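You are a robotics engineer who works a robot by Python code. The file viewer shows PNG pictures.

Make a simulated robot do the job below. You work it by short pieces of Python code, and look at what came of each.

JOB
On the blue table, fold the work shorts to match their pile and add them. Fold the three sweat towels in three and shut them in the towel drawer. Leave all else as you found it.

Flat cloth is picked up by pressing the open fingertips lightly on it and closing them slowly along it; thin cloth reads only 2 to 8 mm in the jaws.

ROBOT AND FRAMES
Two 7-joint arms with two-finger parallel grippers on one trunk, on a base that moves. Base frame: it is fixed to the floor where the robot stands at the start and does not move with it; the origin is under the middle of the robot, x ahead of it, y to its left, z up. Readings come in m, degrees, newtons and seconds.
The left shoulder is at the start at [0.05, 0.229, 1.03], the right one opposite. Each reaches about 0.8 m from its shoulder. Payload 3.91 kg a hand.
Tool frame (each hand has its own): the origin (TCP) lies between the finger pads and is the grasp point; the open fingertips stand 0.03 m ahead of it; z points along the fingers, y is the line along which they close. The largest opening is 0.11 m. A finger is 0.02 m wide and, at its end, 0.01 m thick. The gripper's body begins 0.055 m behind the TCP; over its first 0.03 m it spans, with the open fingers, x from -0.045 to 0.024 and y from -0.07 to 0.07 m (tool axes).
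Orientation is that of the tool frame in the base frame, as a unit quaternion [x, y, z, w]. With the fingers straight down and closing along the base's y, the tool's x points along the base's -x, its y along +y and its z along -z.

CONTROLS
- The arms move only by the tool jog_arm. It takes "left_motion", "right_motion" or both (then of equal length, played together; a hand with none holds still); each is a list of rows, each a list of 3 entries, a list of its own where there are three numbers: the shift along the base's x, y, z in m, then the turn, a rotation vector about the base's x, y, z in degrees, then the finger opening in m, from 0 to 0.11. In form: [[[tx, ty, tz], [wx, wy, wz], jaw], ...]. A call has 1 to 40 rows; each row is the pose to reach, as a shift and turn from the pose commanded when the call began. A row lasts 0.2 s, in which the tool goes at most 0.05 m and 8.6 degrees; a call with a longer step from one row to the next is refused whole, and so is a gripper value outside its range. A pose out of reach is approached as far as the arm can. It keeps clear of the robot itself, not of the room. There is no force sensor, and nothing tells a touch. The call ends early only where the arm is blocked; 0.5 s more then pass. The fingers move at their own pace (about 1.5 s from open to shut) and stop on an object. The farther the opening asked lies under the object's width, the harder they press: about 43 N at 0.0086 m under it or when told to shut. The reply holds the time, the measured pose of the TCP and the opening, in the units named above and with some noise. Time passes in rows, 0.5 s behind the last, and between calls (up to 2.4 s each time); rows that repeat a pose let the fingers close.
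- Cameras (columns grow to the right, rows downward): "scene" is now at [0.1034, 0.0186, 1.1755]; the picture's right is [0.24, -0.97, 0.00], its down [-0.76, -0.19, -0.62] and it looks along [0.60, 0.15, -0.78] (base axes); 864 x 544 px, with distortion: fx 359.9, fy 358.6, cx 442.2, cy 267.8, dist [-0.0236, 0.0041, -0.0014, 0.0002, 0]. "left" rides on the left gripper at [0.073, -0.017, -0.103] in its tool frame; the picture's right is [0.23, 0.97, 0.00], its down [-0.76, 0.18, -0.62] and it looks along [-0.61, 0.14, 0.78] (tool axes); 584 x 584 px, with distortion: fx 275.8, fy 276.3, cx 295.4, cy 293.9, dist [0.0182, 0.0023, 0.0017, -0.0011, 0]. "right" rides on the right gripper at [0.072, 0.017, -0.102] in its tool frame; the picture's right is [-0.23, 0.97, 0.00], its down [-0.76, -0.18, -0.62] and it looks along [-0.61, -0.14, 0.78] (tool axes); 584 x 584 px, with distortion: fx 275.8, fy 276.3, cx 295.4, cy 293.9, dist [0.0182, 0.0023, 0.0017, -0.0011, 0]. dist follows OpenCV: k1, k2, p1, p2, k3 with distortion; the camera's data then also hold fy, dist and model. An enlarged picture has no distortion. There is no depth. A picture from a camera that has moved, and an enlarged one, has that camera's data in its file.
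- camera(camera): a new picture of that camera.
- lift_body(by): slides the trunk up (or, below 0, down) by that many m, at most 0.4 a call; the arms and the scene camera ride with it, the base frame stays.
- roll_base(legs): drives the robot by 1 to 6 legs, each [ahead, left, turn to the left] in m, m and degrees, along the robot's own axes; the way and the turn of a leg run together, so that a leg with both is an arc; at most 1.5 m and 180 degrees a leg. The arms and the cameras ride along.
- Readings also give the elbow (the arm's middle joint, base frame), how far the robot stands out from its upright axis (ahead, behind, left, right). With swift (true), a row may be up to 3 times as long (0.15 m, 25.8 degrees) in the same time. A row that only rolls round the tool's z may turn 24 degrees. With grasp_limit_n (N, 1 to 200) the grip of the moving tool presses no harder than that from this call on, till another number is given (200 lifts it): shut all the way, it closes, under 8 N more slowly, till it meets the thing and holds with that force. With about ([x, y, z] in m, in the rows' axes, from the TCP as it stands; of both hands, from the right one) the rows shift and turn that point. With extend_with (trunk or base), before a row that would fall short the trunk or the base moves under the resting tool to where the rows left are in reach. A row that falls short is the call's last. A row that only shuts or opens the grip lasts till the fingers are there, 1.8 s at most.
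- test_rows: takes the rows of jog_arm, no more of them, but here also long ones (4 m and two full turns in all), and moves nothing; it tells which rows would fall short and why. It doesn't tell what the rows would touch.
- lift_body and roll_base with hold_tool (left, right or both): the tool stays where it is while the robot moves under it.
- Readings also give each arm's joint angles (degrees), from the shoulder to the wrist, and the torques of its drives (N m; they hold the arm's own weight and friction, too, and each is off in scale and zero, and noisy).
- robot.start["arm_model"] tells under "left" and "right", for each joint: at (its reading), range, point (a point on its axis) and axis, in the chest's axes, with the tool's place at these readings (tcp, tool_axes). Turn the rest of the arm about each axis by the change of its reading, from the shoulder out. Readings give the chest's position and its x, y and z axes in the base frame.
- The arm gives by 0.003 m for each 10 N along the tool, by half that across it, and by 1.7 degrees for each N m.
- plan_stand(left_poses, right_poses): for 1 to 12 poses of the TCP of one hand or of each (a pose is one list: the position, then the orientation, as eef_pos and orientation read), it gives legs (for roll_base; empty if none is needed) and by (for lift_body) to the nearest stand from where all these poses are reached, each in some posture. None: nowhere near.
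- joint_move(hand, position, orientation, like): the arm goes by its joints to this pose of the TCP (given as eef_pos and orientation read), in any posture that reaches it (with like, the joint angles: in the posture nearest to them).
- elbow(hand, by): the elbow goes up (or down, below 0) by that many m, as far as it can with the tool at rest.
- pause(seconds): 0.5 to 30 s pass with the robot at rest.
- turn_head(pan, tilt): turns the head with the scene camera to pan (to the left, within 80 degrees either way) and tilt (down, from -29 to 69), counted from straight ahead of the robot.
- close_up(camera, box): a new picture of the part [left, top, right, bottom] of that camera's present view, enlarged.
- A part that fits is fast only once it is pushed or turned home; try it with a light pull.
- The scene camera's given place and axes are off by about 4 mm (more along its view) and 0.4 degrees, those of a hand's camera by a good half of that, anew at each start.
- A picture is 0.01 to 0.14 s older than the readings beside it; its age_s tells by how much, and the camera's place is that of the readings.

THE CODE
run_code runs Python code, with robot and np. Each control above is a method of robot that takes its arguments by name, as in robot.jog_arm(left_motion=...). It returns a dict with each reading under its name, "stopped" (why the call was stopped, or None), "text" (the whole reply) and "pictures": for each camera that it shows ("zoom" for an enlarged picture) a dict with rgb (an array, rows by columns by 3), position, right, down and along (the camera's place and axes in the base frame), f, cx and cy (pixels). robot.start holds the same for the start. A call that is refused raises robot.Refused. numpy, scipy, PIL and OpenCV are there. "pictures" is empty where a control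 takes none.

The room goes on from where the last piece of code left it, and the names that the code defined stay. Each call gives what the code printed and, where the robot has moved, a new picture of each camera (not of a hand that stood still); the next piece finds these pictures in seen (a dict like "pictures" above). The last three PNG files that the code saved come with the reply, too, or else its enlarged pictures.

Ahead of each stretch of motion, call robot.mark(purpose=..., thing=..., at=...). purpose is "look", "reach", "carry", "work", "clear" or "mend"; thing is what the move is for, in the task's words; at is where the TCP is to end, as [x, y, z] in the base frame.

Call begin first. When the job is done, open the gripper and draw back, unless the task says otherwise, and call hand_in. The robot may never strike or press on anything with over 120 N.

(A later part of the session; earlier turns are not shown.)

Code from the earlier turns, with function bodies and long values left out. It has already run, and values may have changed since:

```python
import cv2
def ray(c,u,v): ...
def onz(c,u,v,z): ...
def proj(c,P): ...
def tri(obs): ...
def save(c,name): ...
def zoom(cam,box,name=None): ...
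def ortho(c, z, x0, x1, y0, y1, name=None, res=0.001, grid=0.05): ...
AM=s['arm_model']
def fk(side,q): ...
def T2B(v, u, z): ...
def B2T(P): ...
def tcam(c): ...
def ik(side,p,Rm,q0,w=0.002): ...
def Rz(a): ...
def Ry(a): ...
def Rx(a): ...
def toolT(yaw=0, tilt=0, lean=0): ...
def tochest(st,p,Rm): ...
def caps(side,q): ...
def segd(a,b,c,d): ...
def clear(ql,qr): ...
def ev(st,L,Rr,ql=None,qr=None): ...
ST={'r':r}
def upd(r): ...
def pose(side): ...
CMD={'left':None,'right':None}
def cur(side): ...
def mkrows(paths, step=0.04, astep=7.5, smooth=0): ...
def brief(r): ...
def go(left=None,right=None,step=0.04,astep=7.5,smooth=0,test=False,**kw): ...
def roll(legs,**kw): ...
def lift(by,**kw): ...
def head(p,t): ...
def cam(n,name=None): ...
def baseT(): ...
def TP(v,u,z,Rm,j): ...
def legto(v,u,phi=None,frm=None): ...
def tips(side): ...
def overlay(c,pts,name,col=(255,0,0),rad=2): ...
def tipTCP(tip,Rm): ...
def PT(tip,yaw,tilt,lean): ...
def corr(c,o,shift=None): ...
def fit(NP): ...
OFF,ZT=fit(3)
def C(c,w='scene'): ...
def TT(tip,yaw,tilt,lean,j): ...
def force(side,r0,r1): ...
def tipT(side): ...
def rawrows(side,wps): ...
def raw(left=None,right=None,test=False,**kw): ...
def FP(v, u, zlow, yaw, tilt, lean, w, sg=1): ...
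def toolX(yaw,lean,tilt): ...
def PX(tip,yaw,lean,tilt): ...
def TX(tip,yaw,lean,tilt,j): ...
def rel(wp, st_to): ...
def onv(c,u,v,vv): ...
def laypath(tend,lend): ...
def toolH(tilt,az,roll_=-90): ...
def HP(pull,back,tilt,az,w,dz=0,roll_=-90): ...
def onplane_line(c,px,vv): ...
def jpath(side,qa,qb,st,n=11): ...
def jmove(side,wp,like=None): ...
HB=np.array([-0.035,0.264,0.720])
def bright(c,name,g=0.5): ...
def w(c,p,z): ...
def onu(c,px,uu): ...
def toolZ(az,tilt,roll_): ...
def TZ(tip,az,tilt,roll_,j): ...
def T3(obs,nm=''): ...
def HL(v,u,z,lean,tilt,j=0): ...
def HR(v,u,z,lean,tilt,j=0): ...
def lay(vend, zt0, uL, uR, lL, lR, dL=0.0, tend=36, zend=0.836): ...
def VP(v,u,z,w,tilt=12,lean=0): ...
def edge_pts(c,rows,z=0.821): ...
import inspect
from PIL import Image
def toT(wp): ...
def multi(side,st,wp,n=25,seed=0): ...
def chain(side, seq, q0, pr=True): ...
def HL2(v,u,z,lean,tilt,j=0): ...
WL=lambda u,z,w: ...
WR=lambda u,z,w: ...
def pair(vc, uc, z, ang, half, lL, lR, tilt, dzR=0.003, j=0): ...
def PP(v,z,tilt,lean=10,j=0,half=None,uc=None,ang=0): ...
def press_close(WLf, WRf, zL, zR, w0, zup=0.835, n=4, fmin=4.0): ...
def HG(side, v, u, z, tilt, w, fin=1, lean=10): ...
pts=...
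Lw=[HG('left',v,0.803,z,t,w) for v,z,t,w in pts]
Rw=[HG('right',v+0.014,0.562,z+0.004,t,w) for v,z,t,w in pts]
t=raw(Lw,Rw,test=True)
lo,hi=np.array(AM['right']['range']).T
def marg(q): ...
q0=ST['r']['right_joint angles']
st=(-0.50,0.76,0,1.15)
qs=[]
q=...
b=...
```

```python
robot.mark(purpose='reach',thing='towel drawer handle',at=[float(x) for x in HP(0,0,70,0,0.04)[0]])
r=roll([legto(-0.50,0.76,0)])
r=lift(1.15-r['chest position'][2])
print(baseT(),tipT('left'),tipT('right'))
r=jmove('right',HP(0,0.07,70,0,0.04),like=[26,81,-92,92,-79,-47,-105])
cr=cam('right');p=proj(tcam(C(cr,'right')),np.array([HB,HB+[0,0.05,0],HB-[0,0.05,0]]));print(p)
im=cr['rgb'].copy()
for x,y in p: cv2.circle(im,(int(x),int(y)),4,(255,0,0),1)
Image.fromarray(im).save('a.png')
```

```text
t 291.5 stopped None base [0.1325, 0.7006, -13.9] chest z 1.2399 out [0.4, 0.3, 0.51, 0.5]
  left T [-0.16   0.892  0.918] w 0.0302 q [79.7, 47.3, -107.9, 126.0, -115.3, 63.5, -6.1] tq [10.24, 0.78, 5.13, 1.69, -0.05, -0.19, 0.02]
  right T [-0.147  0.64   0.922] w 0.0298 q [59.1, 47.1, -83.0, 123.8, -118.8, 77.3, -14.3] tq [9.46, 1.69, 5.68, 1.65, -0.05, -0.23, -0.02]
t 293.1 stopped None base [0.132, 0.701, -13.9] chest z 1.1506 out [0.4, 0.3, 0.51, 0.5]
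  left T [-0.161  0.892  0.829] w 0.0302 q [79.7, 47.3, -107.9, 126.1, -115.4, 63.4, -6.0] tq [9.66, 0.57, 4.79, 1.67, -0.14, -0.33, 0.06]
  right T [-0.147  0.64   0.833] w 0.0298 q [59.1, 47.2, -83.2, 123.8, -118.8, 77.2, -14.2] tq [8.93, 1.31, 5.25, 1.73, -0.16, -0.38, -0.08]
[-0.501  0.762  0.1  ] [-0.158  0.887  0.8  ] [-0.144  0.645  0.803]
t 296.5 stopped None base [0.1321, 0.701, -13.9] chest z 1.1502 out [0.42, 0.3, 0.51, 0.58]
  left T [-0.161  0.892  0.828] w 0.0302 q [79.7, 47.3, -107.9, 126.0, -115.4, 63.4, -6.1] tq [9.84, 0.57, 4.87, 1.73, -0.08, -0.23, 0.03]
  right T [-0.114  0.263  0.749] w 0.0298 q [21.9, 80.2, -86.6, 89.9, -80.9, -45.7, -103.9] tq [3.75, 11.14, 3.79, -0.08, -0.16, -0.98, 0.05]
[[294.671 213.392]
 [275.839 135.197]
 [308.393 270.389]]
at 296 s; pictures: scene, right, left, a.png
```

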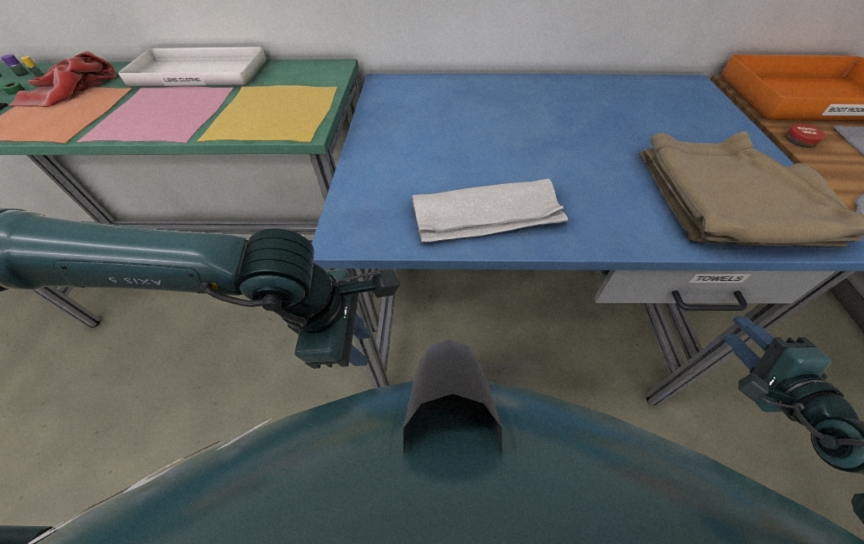

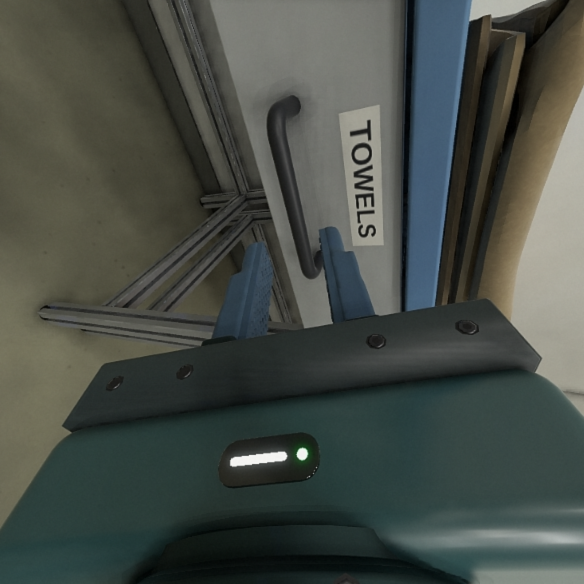

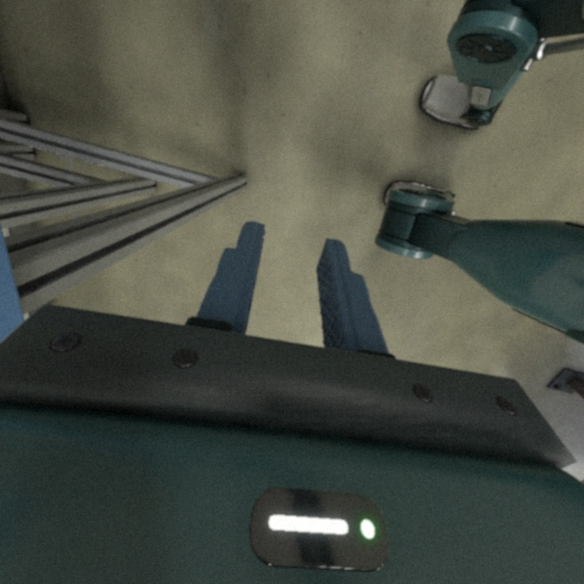

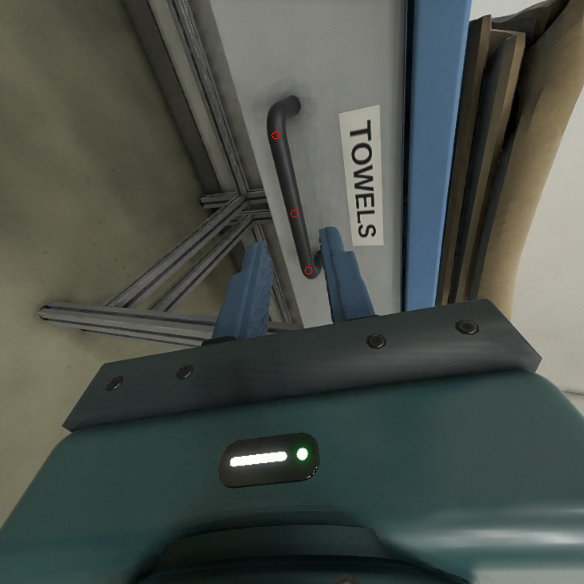

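```python
r=raw(right=[HP(0,b,70,0,w) for b,w in((0.05,0.034),(0.028,0.034),(0.01,0.032),(0.0,0.032),(0,0))])
print(r['right_grip_width'])
if 0.005<r['right_grip_width']<0.02 and not r['stopped']:
    robot.mark(purpose='work',thing='towel drawer: pull open',at=[float(x) for x in HP(0.31,0,70,0,0)[0]])
    r0=r
    r=raw(right=[HP(p,0,70,0,0) for p in(0.01,0.03,0.06,0.09,0.12,0.15,0.18,0.21,0.24,0.265,0.285,0.30,0.31)])
    print(tipT('right'))
```

```text
t 298.3 stopped None base [0.1321, 0.701, -13.9] chest z 1.1505 out [0.48, 0.3, 0.51, 0.57]
  left T [-0.161  0.892  0.828] w 0.0302 q [79.6, 47.3, -108.0, 126.0, -115.4, 63.4, -6.1] tq [9.8, 0.89, 5.08, 1.86, -0.04, -0.24, 0.03]
  right T [-0.048  0.266  0.726] w 0.0118 q [29.5, 70.3, -86.9, 77.3, -81.4, -38.2, -101.8] tq [4.69, 9.7, 3.54, -1.17, 0.08, -0.44, 0.0]
0.0118
t 301.3 stopped None base [0.1321, 0.701, -13.9] chest z 1.1504 out [0.39, 0.3, 0.51, 0.58]
  left T [-0.161  0.892  0.828] w 0.0302 q [79.7, 47.3, -108.0, 126.0, -115.4, 63.4, -6.1] tq [9.74, 0.96, 4.9, 1.91, -0.08, -0.23, 0.01]
  right T [-0.357  0.268  0.725] w 0.0115 q [-3.7, 79.7, -101.4, 90.5, -86.8, -85.9, -100.5] tq [-2.68, 13.96, -1.44, -2.12, 1.09, -0.19, -0.01]
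[-0.328  0.268  0.715]
at 301 s; pictures: scene, right
```

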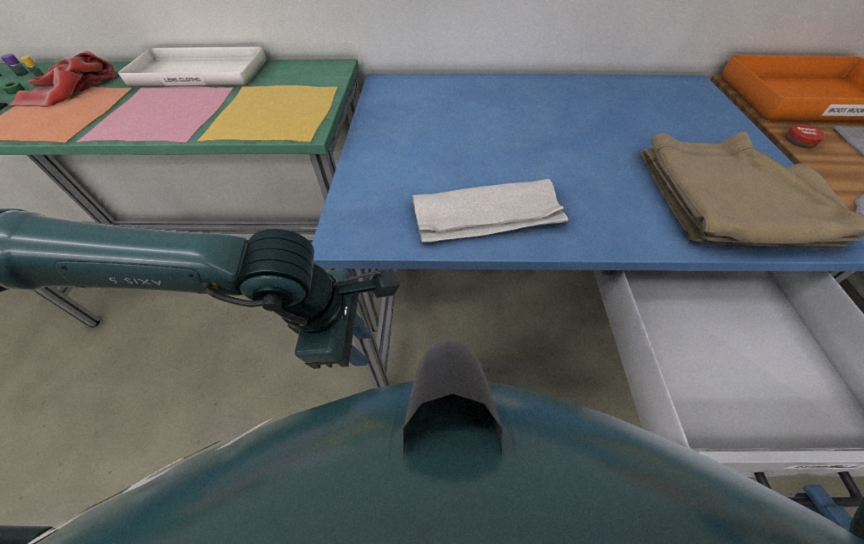

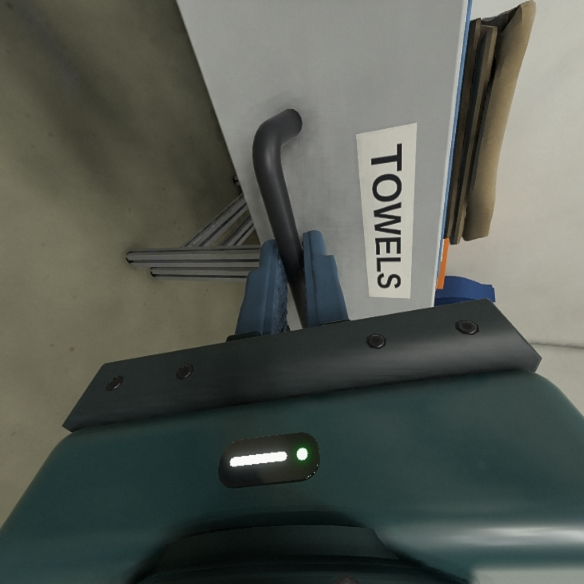

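```python
z=zoom('scene',[400,160,585,260],'a.png')
ortho(tcam(C(z)),0.830,0.0,0.22,0.51,0.86,'c.png',res=0.0003,grid=0.02)
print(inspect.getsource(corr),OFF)
```

```text
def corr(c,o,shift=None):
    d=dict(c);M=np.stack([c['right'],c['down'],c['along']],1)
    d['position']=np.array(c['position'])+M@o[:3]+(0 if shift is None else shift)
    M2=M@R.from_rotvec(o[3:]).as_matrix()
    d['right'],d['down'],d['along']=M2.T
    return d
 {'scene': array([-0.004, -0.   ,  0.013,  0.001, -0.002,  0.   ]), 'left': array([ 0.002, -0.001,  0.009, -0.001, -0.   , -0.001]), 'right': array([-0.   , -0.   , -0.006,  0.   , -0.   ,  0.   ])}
at 301 s; pictures: a.png, c.png
```

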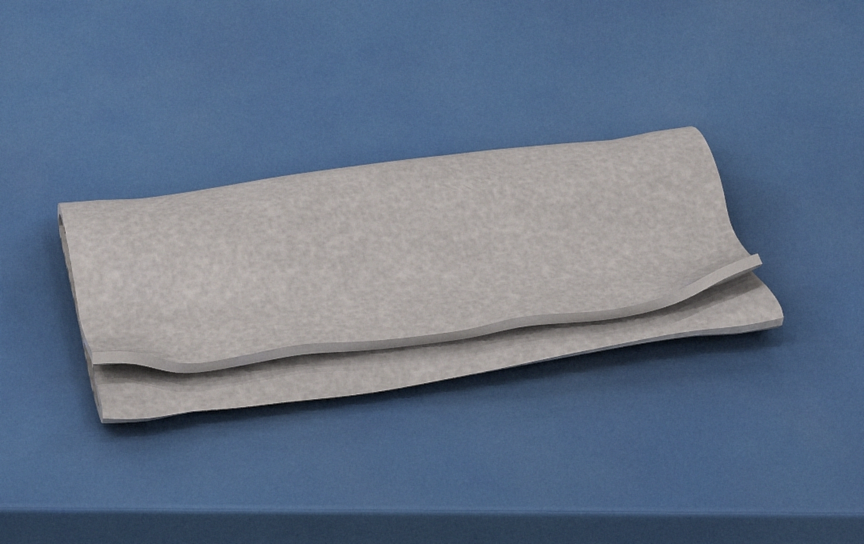

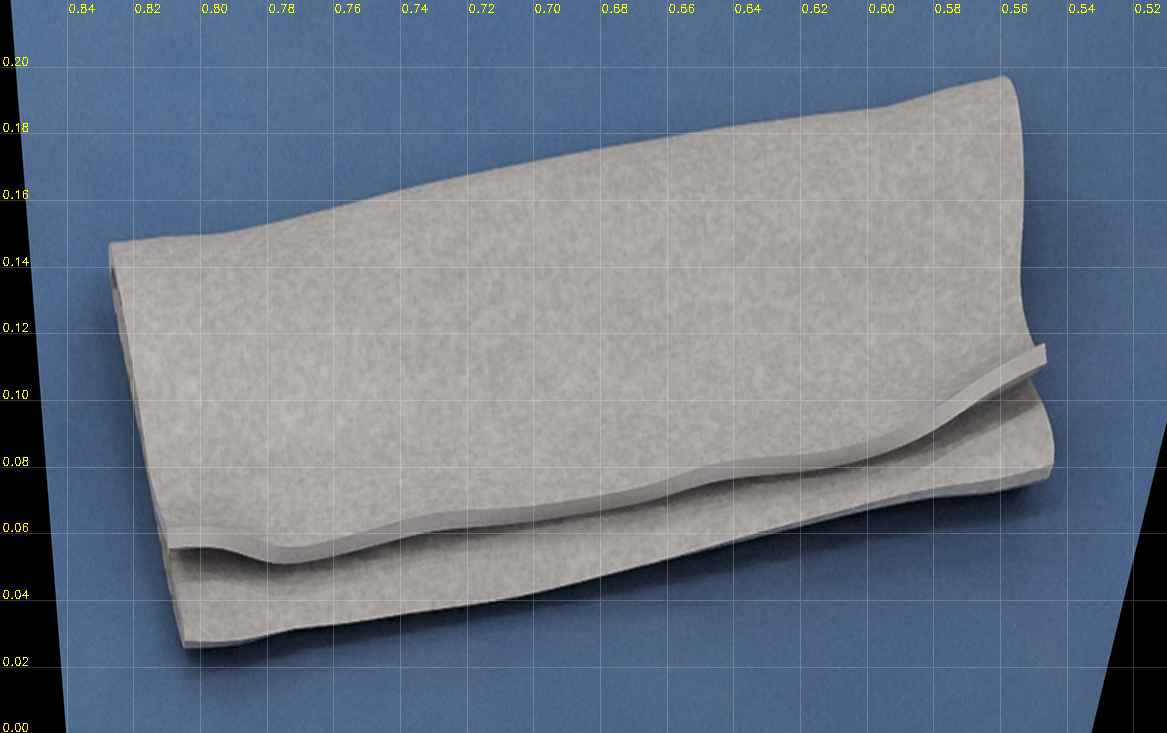

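```python
def HA(side,P,ang,tilt,w,fin=1,lean=10):
    # P: inner tip of the far (fin=1) or near (fin=-1) finger, or the middle (0); ang: turn about the vertical
    Rm=Rz(ang)@(toolX(90,-lean,tilt) if side=='left' else toolX(-90,lean,tilt))
    t=np.radians(tilt);tip=np.array(P,float)-Rz(ang)@np.array([np.cos(t),0,np.sin(t)])*max(w,0.004)/2*fin
    return TP(*tipTCP(tip,Rm),Rm,w)
st=(-0.501,0.762,0.1,1.15)
wps=[HP(0.31,0.04,70,0,0.04),HR(-0.36,0.28,0.84,0,70,0.05),HR(-0.25,0.36,0.93,0,70,0.05),HR(-0.10,0.46,0.97,0,70,0.054)]
b=chain('right',[(st,w) for w in wps],ST['r']['right_joint angles'])
tgt=HA('right',[0.119,0.578,0.89],11,10,0.054)
qb=chain('right',[(st,tgt)],[72,45,-75,92,-113,69,-45])[0]
jpath('right',b[-1],qb,st)
print()
# without the flip: stay in this branch
wp2=wps[:3]+[HR(-0.10,0.46,0.95,3,55,0.054),HR(0.0,0.53,0.92,6,35,0.054),tgt,HA('right',[0.119,0.578,0.83],11,10,0.054)]
b2=chain('right',[(st,w) for w in wp2],ST['r']['right_joint angles'])
```

```text
right [  -8.   81. -104.   91.  -88.  -92. -100.] e 0.0 0.0 margin 23 elbow [ 0.04 -0.53 -0.07]
right [  -9.  100. -105.  114.  -93.  -93. -104.] e 0.0 0.0 margin 22 elbow [ 0.05 -0.54  0.04]
right [  -7.  119.  -87.  143.  -83.  -76. -114.] e 0.003 0.9 margin 1 elbow [ 0.07 -0.51  0.13]
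right [   5.   97.  -46.  143.  -32.  -51. -155.] e 0.031 4.9 margin 1 elbow [ 0.06 -0.54  0.02]
right [ 75.  35. -73.  72. -99.  80. -67.] e 0.0 0.0 margin 35 elbow [ 0.31 -0.39 -0.06]
0.0 tip [-0.078  0.449  0.954] wrist [-0.288  0.433  1.019] elbow [-0.438  0.224  1.173]
0.1 tip [-0.048  0.476  0.955] wrist [-0.256  0.423  1.006] elbow [-0.435  0.223  1.141]
0.2 tip [-0.024  0.504  0.953] wrist [-0.222  0.417  0.996] elbow [-0.423  0.226  1.11 ]
0.3 tip [-0.005  0.534  0.945] wrist [-0.186  0.416  0.988] elbow [-0.405  0.233  1.084]
0.4 tip [0.01  0.562 0.931] wrist [-0.148  0.419  0.986] elbow [-0.38   0.244  1.062]
0.5 tip [0.023 0.586 0.914] wrist [-0.109  0.427  0.988] elbow [-0.351  0.258  1.047]
0.6 tip [0.036 0.603 0.895] wrist [-0.07   0.439  0.996] elbow [-0.318  0.275  1.039]
0.7 tip [0.049 0.611 0.878] wrist [-0.032  0.456  1.012] elbow [-0.284  0.295  1.039]
0.8 tip [0.064 0.608 0.867] wrist [0.004 0.477 1.034] elbow [-0.251  0.318  1.047]
0.9 tip [0.079 0.595 0.868] wrist [0.036 0.502 1.063] elbow [-0.22   0.344  1.063]
1.0 tip [0.093 0.573 0.885] wrist [0.063 0.528 1.099] elbow [-0.193  0.372  1.085]

right [  -8.   81. -104.   91.  -88.  -92. -100.] e 0.0 0.0 margin 23 elbow [ 0.04 -0.53 -0.07]
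right [  -9.  100. -105.  114.  -93.  -93. -104.] e 0.0 0.0 margin 22 elbow [ 0.05 -0.54  0.04]
right [  -7.  119.  -87.  143.  -83.  -76. -114.] e 0.003 0.9 margin 1 elbow [ 0.07 -0.51  0.13]
right [ -30.  146.  -19.  143.  -28.  -48. -107.] e 0.021 3.4 margin 1 elbow [ 0.19 -0.41  0.21]
right [ -43.  146.   16.  122.   46.  -25. -162.] e 0.0 0.0 margin 1 elbow [ 0.24 -0.4   0.18]
right [ -61.  146.   25.  102.   47.   -9. -171.] e 0.039 27.3 margin 1 elbow [ 0.29 -0.4   0.11]
right [ -65.  146.   24.  100.   45.   -7. -171.] e 0.05 24.3 margin 1 elbow [ 0.29 -0.4   0.09]
at 301 s; pictures: none, as the robot has not moved
```

```python
wps=[HP(0.31,0.04,70,0,0.04),HR(-0.36,0.265,0.84,0,70,0.05),HR(-0.24,0.29,0.87,0,70,0.05),HR(-0.09,0.38,0.90,0,70,0.054)]
b=chain('right',[(st,w) for w in wps],ST['r']['right_joint angles'])
tgt=HA('right',[0.119,0.578,0.935],11,10,0.054)
qb=chain('right',[(st,tgt)],[72,45,-75,92,-113,69,-45])[0]
jpath('right',b[-1],qb,st)
ltg=HA('left',[0.077,0.790,0.90],11,10,0.054)
Lw=[HL(-0.158,0.887,0.80,10,5,0.03),HL(-0.15,0.88,0.88,10,7,0.04),HL(-0.06,0.84,0.91,10,9,0.054),ltg]
go(Lw,wps,test=True);
```

```text
right [  -8.   81. -104.   91.  -88.  -92. -100.] e 0.0 0.0 margin 23 elbow [ 0.04 -0.53 -0.07]
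right [  -9.  101. -105.  112.  -93.  -93. -102.] e 0.0 0.0 margin 22 elbow [ 0.05 -0.54  0.04]
right [  -3.  111.  -87.  125.  -84.  -71. -105.] e 0.0 0.0 margin 19 elbow [ 0.06 -0.53  0.09]
right [   9.  100.  -60.  133.  -45.  -48. -140.] e 0.0 0.0 margin 11 elbow [ 0.05 -0.54  0.04]
right [ 79.  35. -72.  73. -97.  85. -66.] e 0.0 0.0 margin 30 elbow [ 0.31 -0.39 -0.05]
0.0 tip [-0.09  0.38  0.9 ] wrist [-0.297  0.38   0.975] elbow [-0.445  0.225  1.185]
0.1 tip [-0.059  0.416  0.892] wrist [-0.263  0.377  0.964] elbow [-0.441  0.223  1.152]
0.2 tip [-0.033  0.453  0.885] wrist [-0.226  0.377  0.958] elbow [-0.428  0.225  1.12 ]
0.3 tip [-0.011  0.489  0.879] wrist [-0.187  0.382  0.956] elbow [-0.408  0.231  1.093]
0.4 tip [0.008 0.522 0.873] wrist [-0.145  0.391  0.961] elbow [-0.381  0.241  1.072]
0.5 tip [0.025 0.549 0.868] wrist [-0.103  0.404  0.973] elbow [-0.35   0.254  1.057]
0.6 tip [0.041 0.569 0.866] wrist [-0.062  0.422  0.993] elbow [-0.316  0.271  1.05 ]
0.7 tip [0.056 0.581 0.868] wrist [-0.023  0.443  1.02 ] elbow [-0.281  0.292  1.052]
0.8 tip [0.07  0.585 0.878] wrist [0.012 0.468 1.055] elbow [-0.247  0.316  1.062]
0.9 tip [0.083 0.582 0.898] wrist [0.041 0.497 1.096] elbow [-0.216  0.342  1.08 ]
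1.0 tip [0.093 0.573 0.93 ] wrist [0.063 0.528 1.144] elbow [-0.19   0.371  1.104]
every row is in reach
at 301 s; pictures: scene
```

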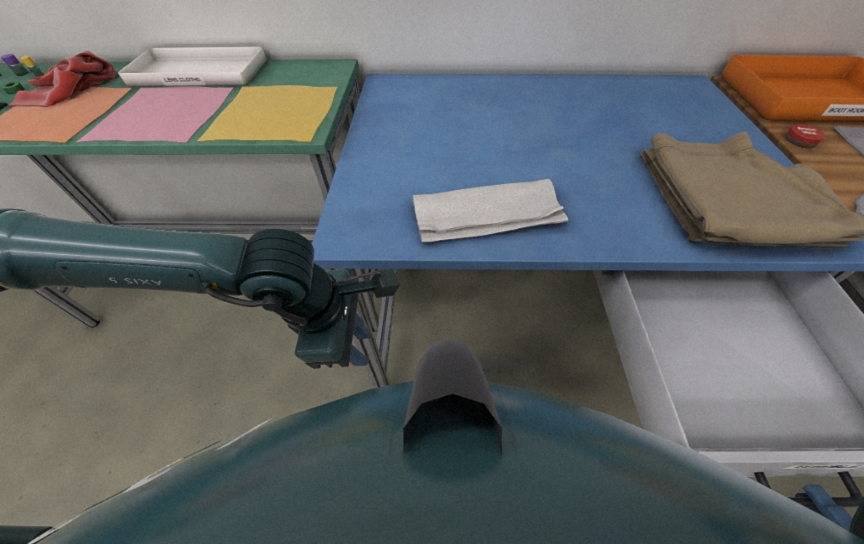

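```python
robot.mark(purpose='reach',thing='folded white sweat towel',at=[float(x) for x in T2B(0.09,0.57,0.86)])
r=raw(right=[HP(0.31,0,70,0,0.036)])
wps=[HP(0.31,0.04,70,0,0.04),HR(-0.36,0.265,0.84,0,70,0.045),HR(-0.24,0.29,0.88,0,70,0.05),HR(-0.08,0.37,0.92,0,70,0.054)]
r=go(Lw,wps,step=[0.025,0.04,0.045,0.045])
if not r['stopped']:
    r=jmove('right',HA('right',[0.119,0.578,0.955],11,10,0.054),like=[80,35,-72,73,-97,86,-66])
    cl=cam('left');cr=cam('right')
    a=ortho(tcam(C(cl,'left')),0.828,0.0,0.16,0.68,0.86,res=0.0003,grid=0.02)
    b=ortho(tcam(C(cr,'right')),0.828,0.04,0.20,0.49,0.67,res=0.0003,grid=0.02)
    Image.fromarray(np.hstack([a,b])).save('a.png')
```

```text
t 302.1 stopped None base [0.132, 0.7009, -13.9] chest z 1.1504 out [0.39, 0.3, 0.51, 0.58]
  left T [-0.161  0.892  0.828] w 0.0302 q [79.7, 47.3, -107.9, 126.0, -115.4, 63.4, -6.1] tq [10.2, 1.25, 5.16, 1.55, -0.05, -0.25, 0.01]
  right T [-0.358  0.265  0.724] w 0.0357 q [-3.7, 80.2, -101.5, 90.8, -86.8, -85.1, -100.3] tq [-0.83, 12.18, -0.16, -0.02, -0.14, -0.85, -0.04]
t 305.4 stopped None base [0.1321, 0.701, -13.9] chest z 1.1488 out [0.59, 0.3, 0.37, 0.6]
  left T [0.045 0.789 0.924] w 0.0542 q [89.4, 17.9, -96.4, 80.2, -96.3, 71.2, -16.4] tq [15.41, 0.82, 6.1, 0.06, -0.12, -0.31, 0.06]
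  right T [-0.108  0.371  0.93 ] w 0.0536 q [9.9, 103.4, -57.7, 133.8, -41.9, -44.8, -139.3] tq [3.98, 9.95, 4.58, 0.86, -0.4, -0.65, -0.02]
t 308.8 stopped None base [0.132, 0.701, -13.9] chest z 1.15 out [0.64, 0.3, 0.37, 0.46]
  left T [0.045 0.789 0.924] w 0.0542 q [89.3, 17.9, -96.5, 80.2, -96.4, 71.1, -16.4] tq [15.22, 0.86, 6.04, -0.26, -0.07, -0.29, 0.0]
  right T [0.089 0.567 0.979] w 0.0536 q [80.9, 35.3, -71.8, 73.2, -95.9, 87.1, -65.9] tq [15.1, 0.36, 5.82, 0.15, 0.04, -0.34, -0.04]
at 309 s; pictures: scene, right, left, a.png
```

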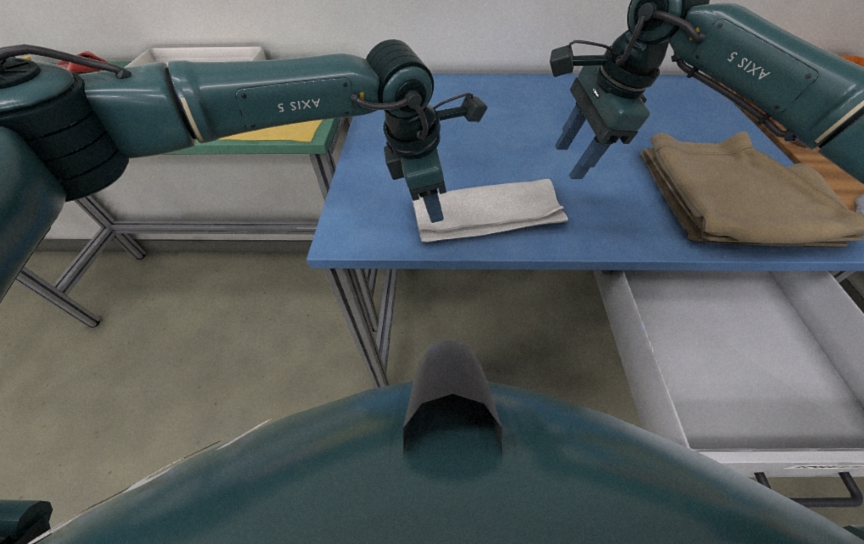

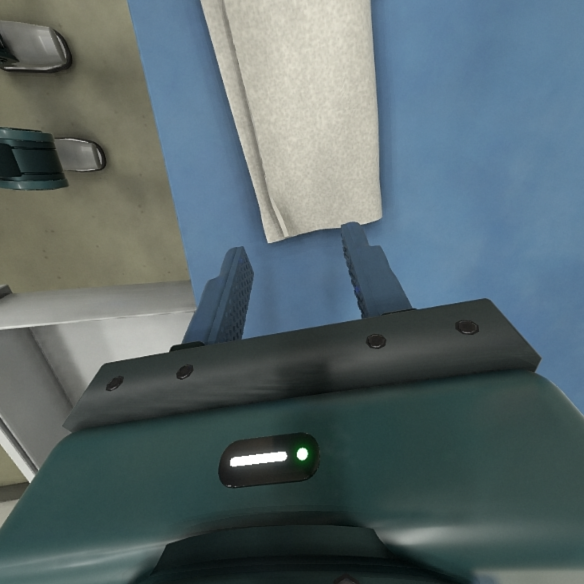

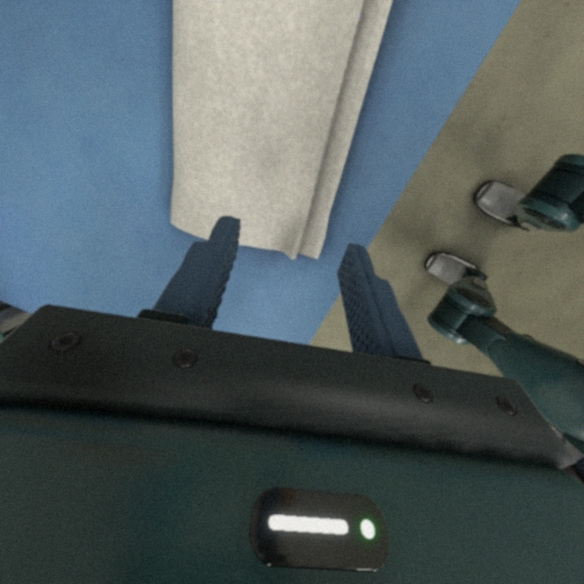

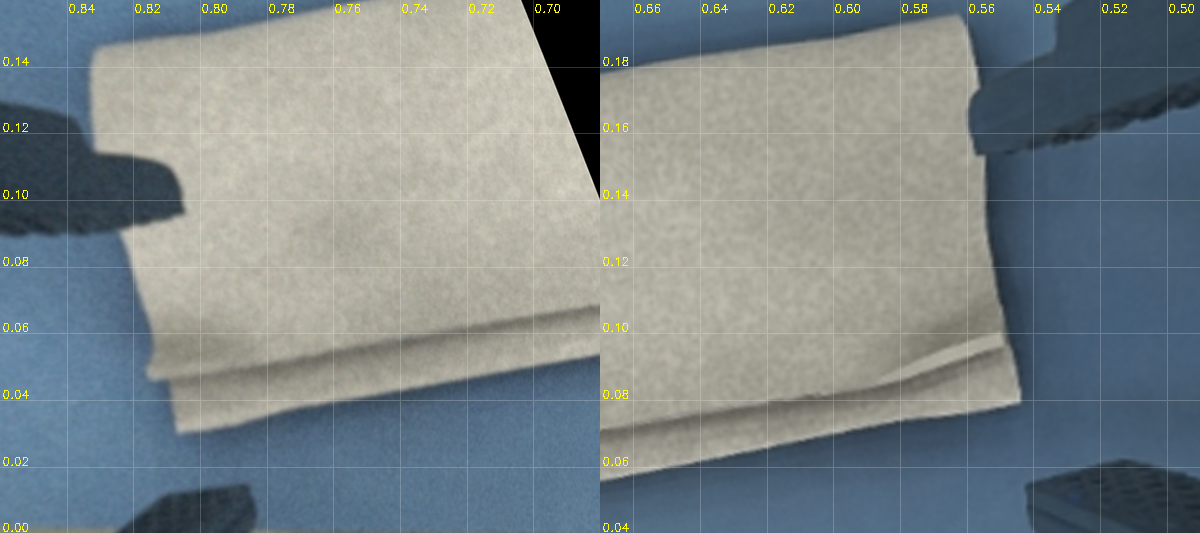

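```python
def BG(side,P,ang,z,w,h=0.011,wf=0.012):
    we=max(w,wf);t=np.degrees(np.arcsin(h/(we+0.01)));t=min(t,26)
    p,Rm,_=HA(side,[P[0],P[1],z],ang,t,we);return (p,Rm,w)
PL=(0.076,0.788);PR=(0.115,0.583)
r1=go(left=[BG('left',PL,11,0.86,0.049)],right=[BG('right',PR,11,0.864,0.049)],step=0.035)
r0=r1
r1=go(left=[BG('left',PL,11,0.8275,0.049)],right=[BG('right',PR,11,0.8315,0.049)],step=0.01)
print(force('left',r0,r1),force('right',r0,r1),tipT('left'),tipT('right'),B2T(CMD['left'][0]),B2T(CMD['right'][0]))
```

```text
t 310.4 stopped None base [0.132, 0.701, -13.9] chest z 1.15 out [0.64, 0.3, 0.36, 0.46]
  left T [0.047 0.787 0.885] w 0.0485 q [85.6, 17.0, -98.6, 78.7, -100.2, 67.0, -15.2] tq [15.57, -0.11, 6.22, -0.26, -0.01, -0.18, 0.02]
  right T [0.087 0.573 0.888] w 0.0493 q [72.3, 35.1, -74.6, 73.4, -101.1, 76.3, -65.8] tq [14.98, 1.36, 6.18, 0.68, 0.03, -0.27, 0.02]
t 311.5 stopped None base [0.1321, 0.7009, -13.9] chest z 1.1502 out [0.64, 0.3, 0.36, 0.46]
  left T [0.047 0.788 0.854] w 0.0485 q [82.6, 16.1, -99.9, 76.6, -102.4, 64.2, -15.5] tq [12.5, -0.33, 4.78, -0.12, -0.08, -0.25, 0.01]
  right T [0.087 0.572 0.859] w 0.0491 q [69.7, 34.4, -75.5, 71.5, -102.3, 73.0, -66.9] tq [11.84, 1.24, 4.67, 0.91, 0.29, 0.03, 0.08]
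[-1.5  1.3  6.3] [ 1.2 -1.   4.5] [0.054 0.784 0.825] [0.092 0.578 0.83 ] [0.046 0.787 0.852] [0.087 0.572 0.856]
at 312 s; pictures: scene, right, left
```

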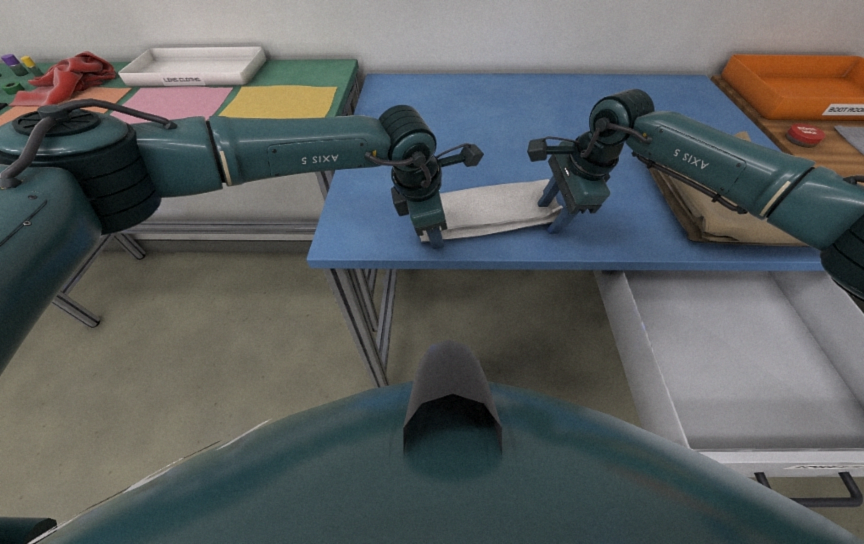

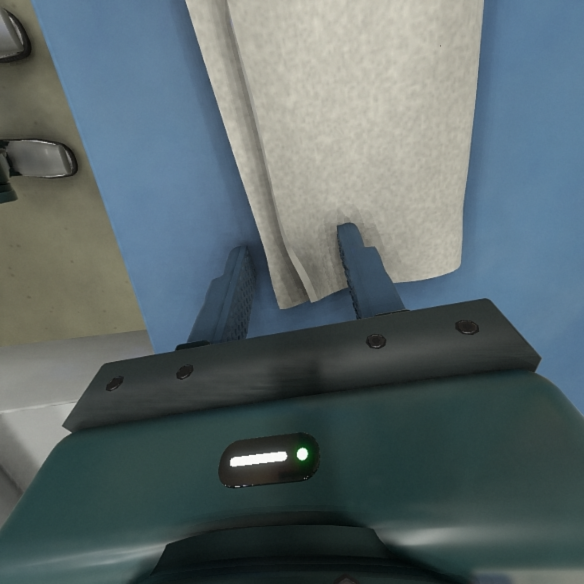

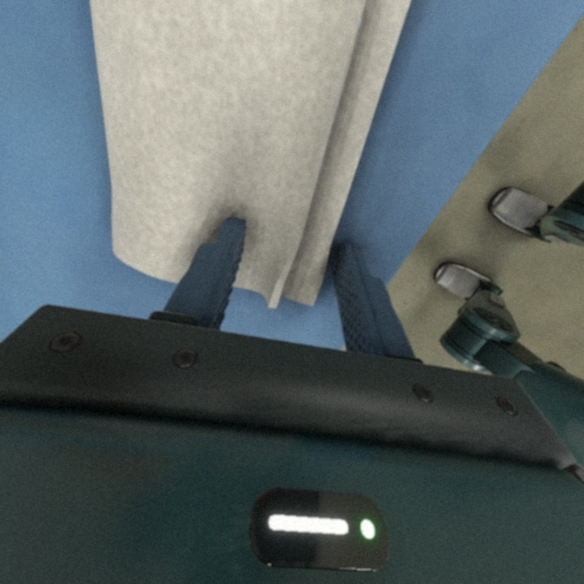

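```python
ws=[0.043,0.037,0.031,0.025,0.019,0.012,0.004,0,0]
r=raw([BG('left',PL,11,0.8275,w) for w in ws],[BG('right',PR,11,0.8315,w) for w in ws])
print(force('left',r0,r),force('right',r0,r))
z1=zoom('left',[200,150,400,350]);z2=zoom('right',[190,150,390,350])
Image.fromarray(np.hstack([z1['rgb'],z2['rgb']])).save('a.png')
```

```text
t 314.1 stopped None base [0.1321, 0.701, -13.9] chest z 1.15 out [0.63, 0.3, 0.37, 0.48]
  left T [0.057 0.789 0.853] w 0.0086 q [83.6, 17.3, -104.9, 84.7, -121.8, 59.8, -1.4] tq [13.17, 1.39, 4.59, -0.12, -0.1, 0.32, -0.01]
  right T [0.099 0.576 0.859] w 0.0076 q [65.5, 39.8, -74.8, 81.3, -112.1, 58.2, -62.4] tq [10.43, 3.13, 4.38, -0.02, -0.1, 0.25, 0.07]
[-0.8 -1.7  3.8] [-0.8  0.7  6.2]
at 314 s; pictures: scene, right, left, a.png
```

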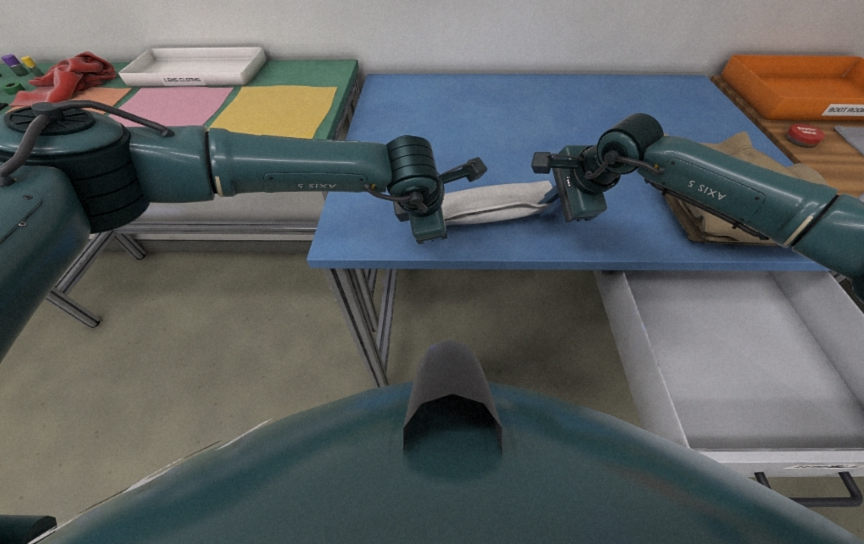

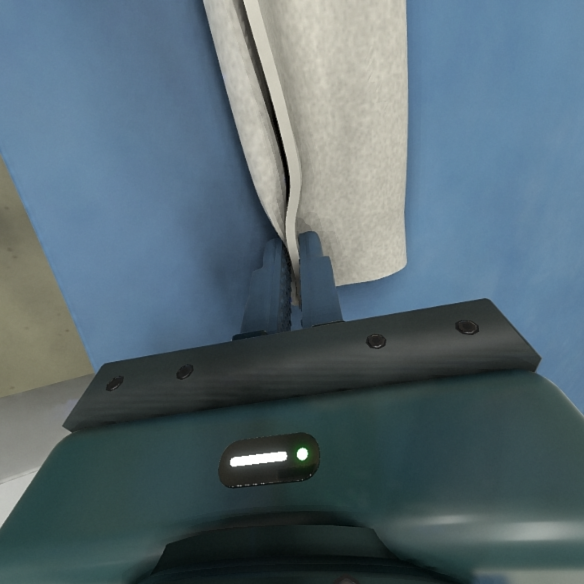

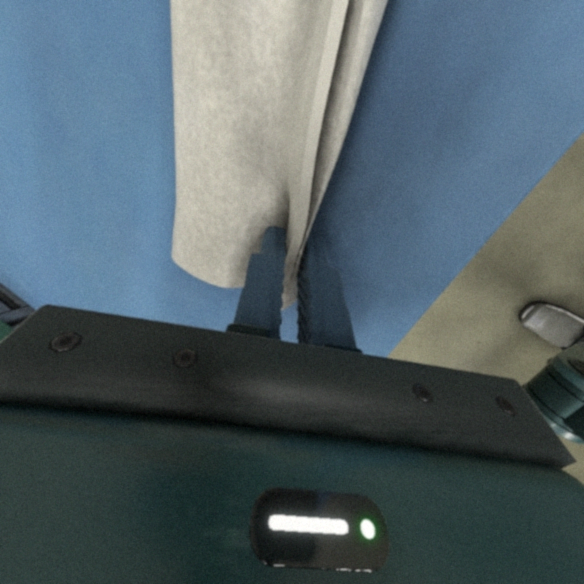

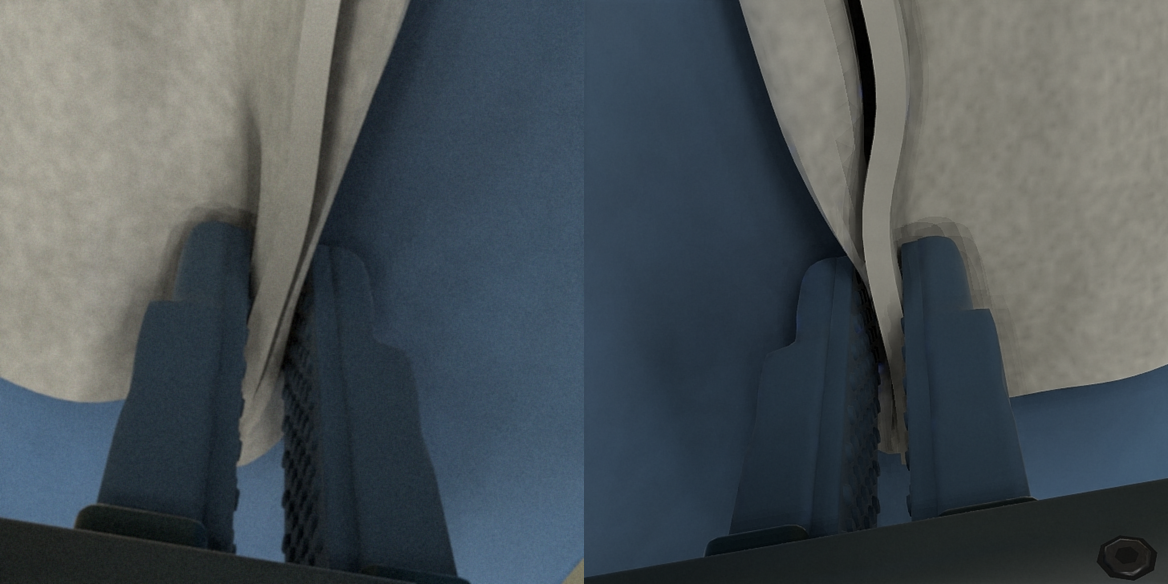

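```python
print(tipT('left'),tipT('right'))
tl=B2T(CMD['left'][0]+0.03*CMD['left'][1][:,2]);tr=B2T(CMD['right'][0]+0.03*CMD['right'][1][:,2]);mid=(tl+tr)/2;HF=np.linalg.norm((tl-tr)[:2])/2;print(mid,HF)
pp=[pair(mid[0]+0.004,mid[1],0.845,11,HF,10,10,26,0.004),pair(mid[0]+0.025,mid[1]+0.005,0.885,10,HF,10,10,22,0.004),pair(mid[0]+0.03,mid[1]+0.015,0.93,7,HF,10,10,18,0.004),pair(0.06,0.76,0.965,0,HF,10,10,15,0.004)]
robot.mark(purpose='carry',thing='folded white sweat towel to the towel drawer',at=[float(x) for x in T2B(-0.125,0.365,0.73)])
r=go([p[0] for p in pp],[p[1] for p in pp],step=[0.015,0.02,0.025,0.025],smooth=1)
```

```text
[0.071 0.786 0.827] [0.111 0.584 0.832]
[0.09  0.684 0.827] 0.10433839178365756
t 316.6 stopped None base [0.132, 0.701, -13.9] chest z 1.1526 out [0.6, 0.3, 0.44, 0.45]
  left T [0.053 0.869 0.994] w 0.0084 q [95.3, 32.3, -93.6, 88.7, -92.4, 72.5, -33.8] tq [14.39, 1.89, 5.98, -0.88, -0.38, 0.21, -0.09]
  right T [0.052 0.651 0.998] w 0.0071 q [81.1, 32.0, -72.6, 89.7, -104.7, 85.5, -35.8] tq [14.55, 1.03, 6.35, -0.75, -0.24, 0.13, 0.04]
at 317 s; pictures: scene, right, left
```

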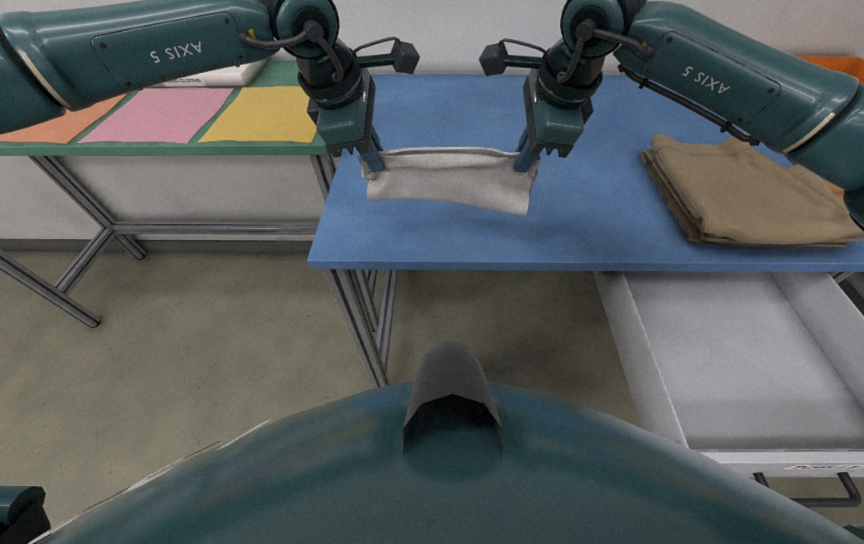

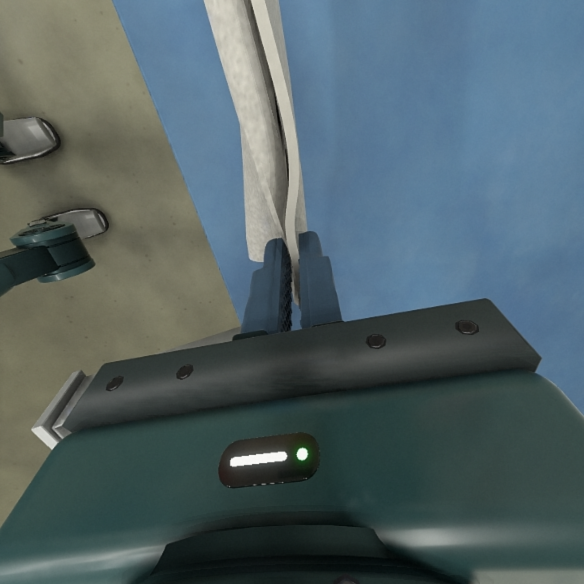

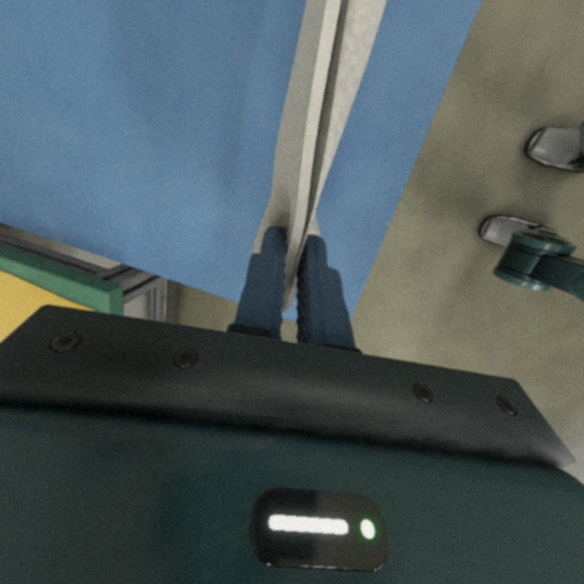

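```python
z=zoom('scene',[345,125,555,235],'a.png')
b1=(-0.655,0.60,0)
r=roll([legto(*b1),legto(-0.655,0.262,0,frm=b1)])
print(baseT(),tipT('left'),tipT('right'))
```

```text
t 322.3 stopped None base [-0.1362, 0.2572, -13.8] chest z 1.1525 out [0.6, 0.3, 0.44, 0.45]
  left T [-0.102  0.373  0.994] w 0.0084 q [95.3, 32.2, -93.6, 88.7, -92.4, 72.6, -33.8] tq [14.39, 1.82, 6.21, -0.98, -0.32, 0.04, -0.09]
  right T [-0.102  0.155  0.997] w 0.0071 q [81.0, 32.0, -72.6, 89.7, -104.6, 85.5, -36.0] tq [14.2, 1.23, 6.36, -0.69, -0.4, 0.1, 0.15]
[-0.654  0.267  0.2  ] [-0.094  0.368  0.965] [-0.095  0.16   0.969]
at 322 s; pictures: scene, right, left, a.png
```

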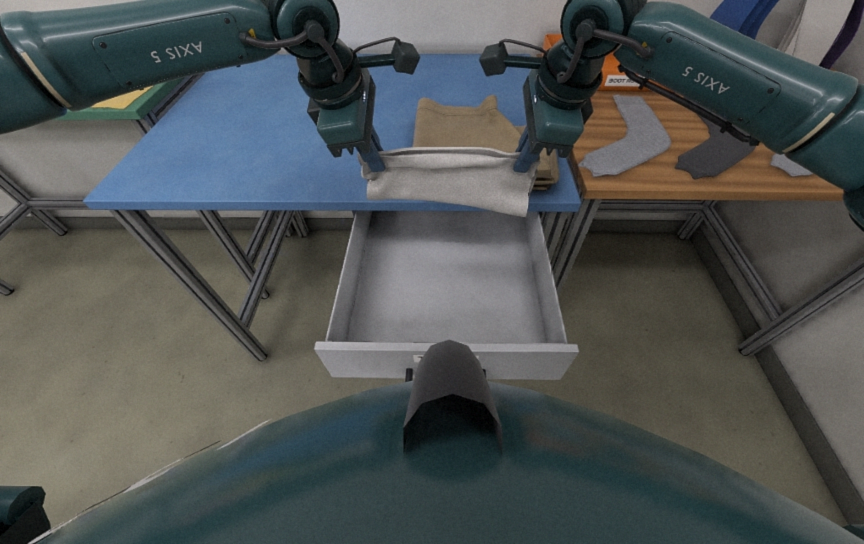

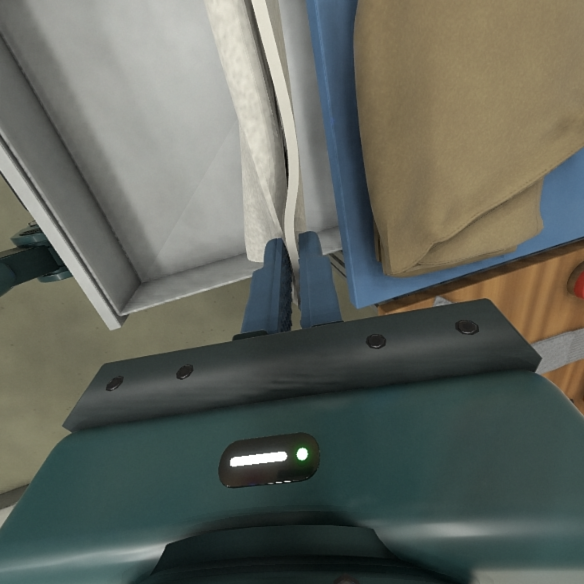

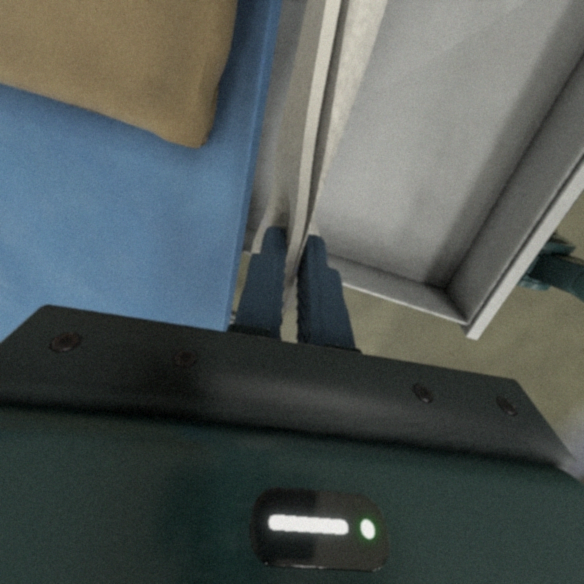

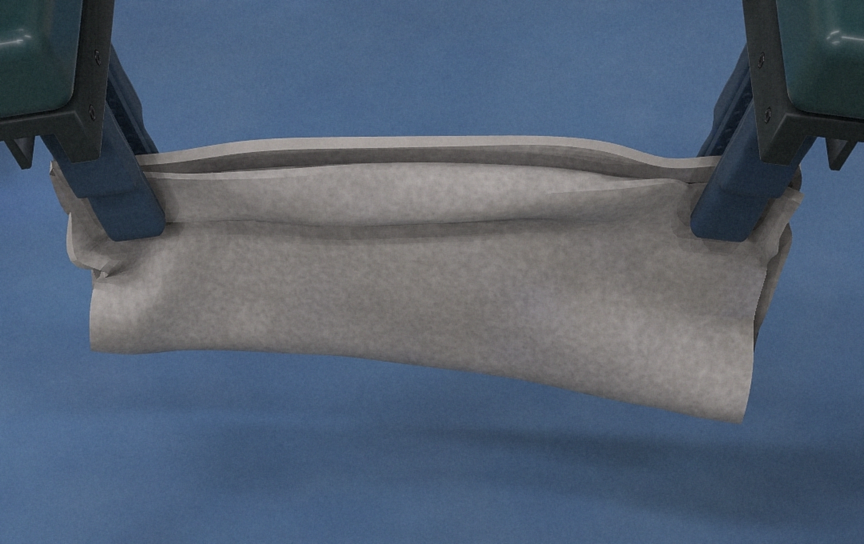

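```python
c=seen['scene'];cl=seen['left'];cr=seen['right']
za=zoom('left',[400,240,520,360]);zb=zoom('right',[70,240,190,360]);zc=zoom('scene',[300,190,600,390],'b.png')
Image.fromarray(np.hstack([za['rgb'],zb['rgb']])).save('a.png')
```

```text
at 322 s; pictures: b.png, a.png
```

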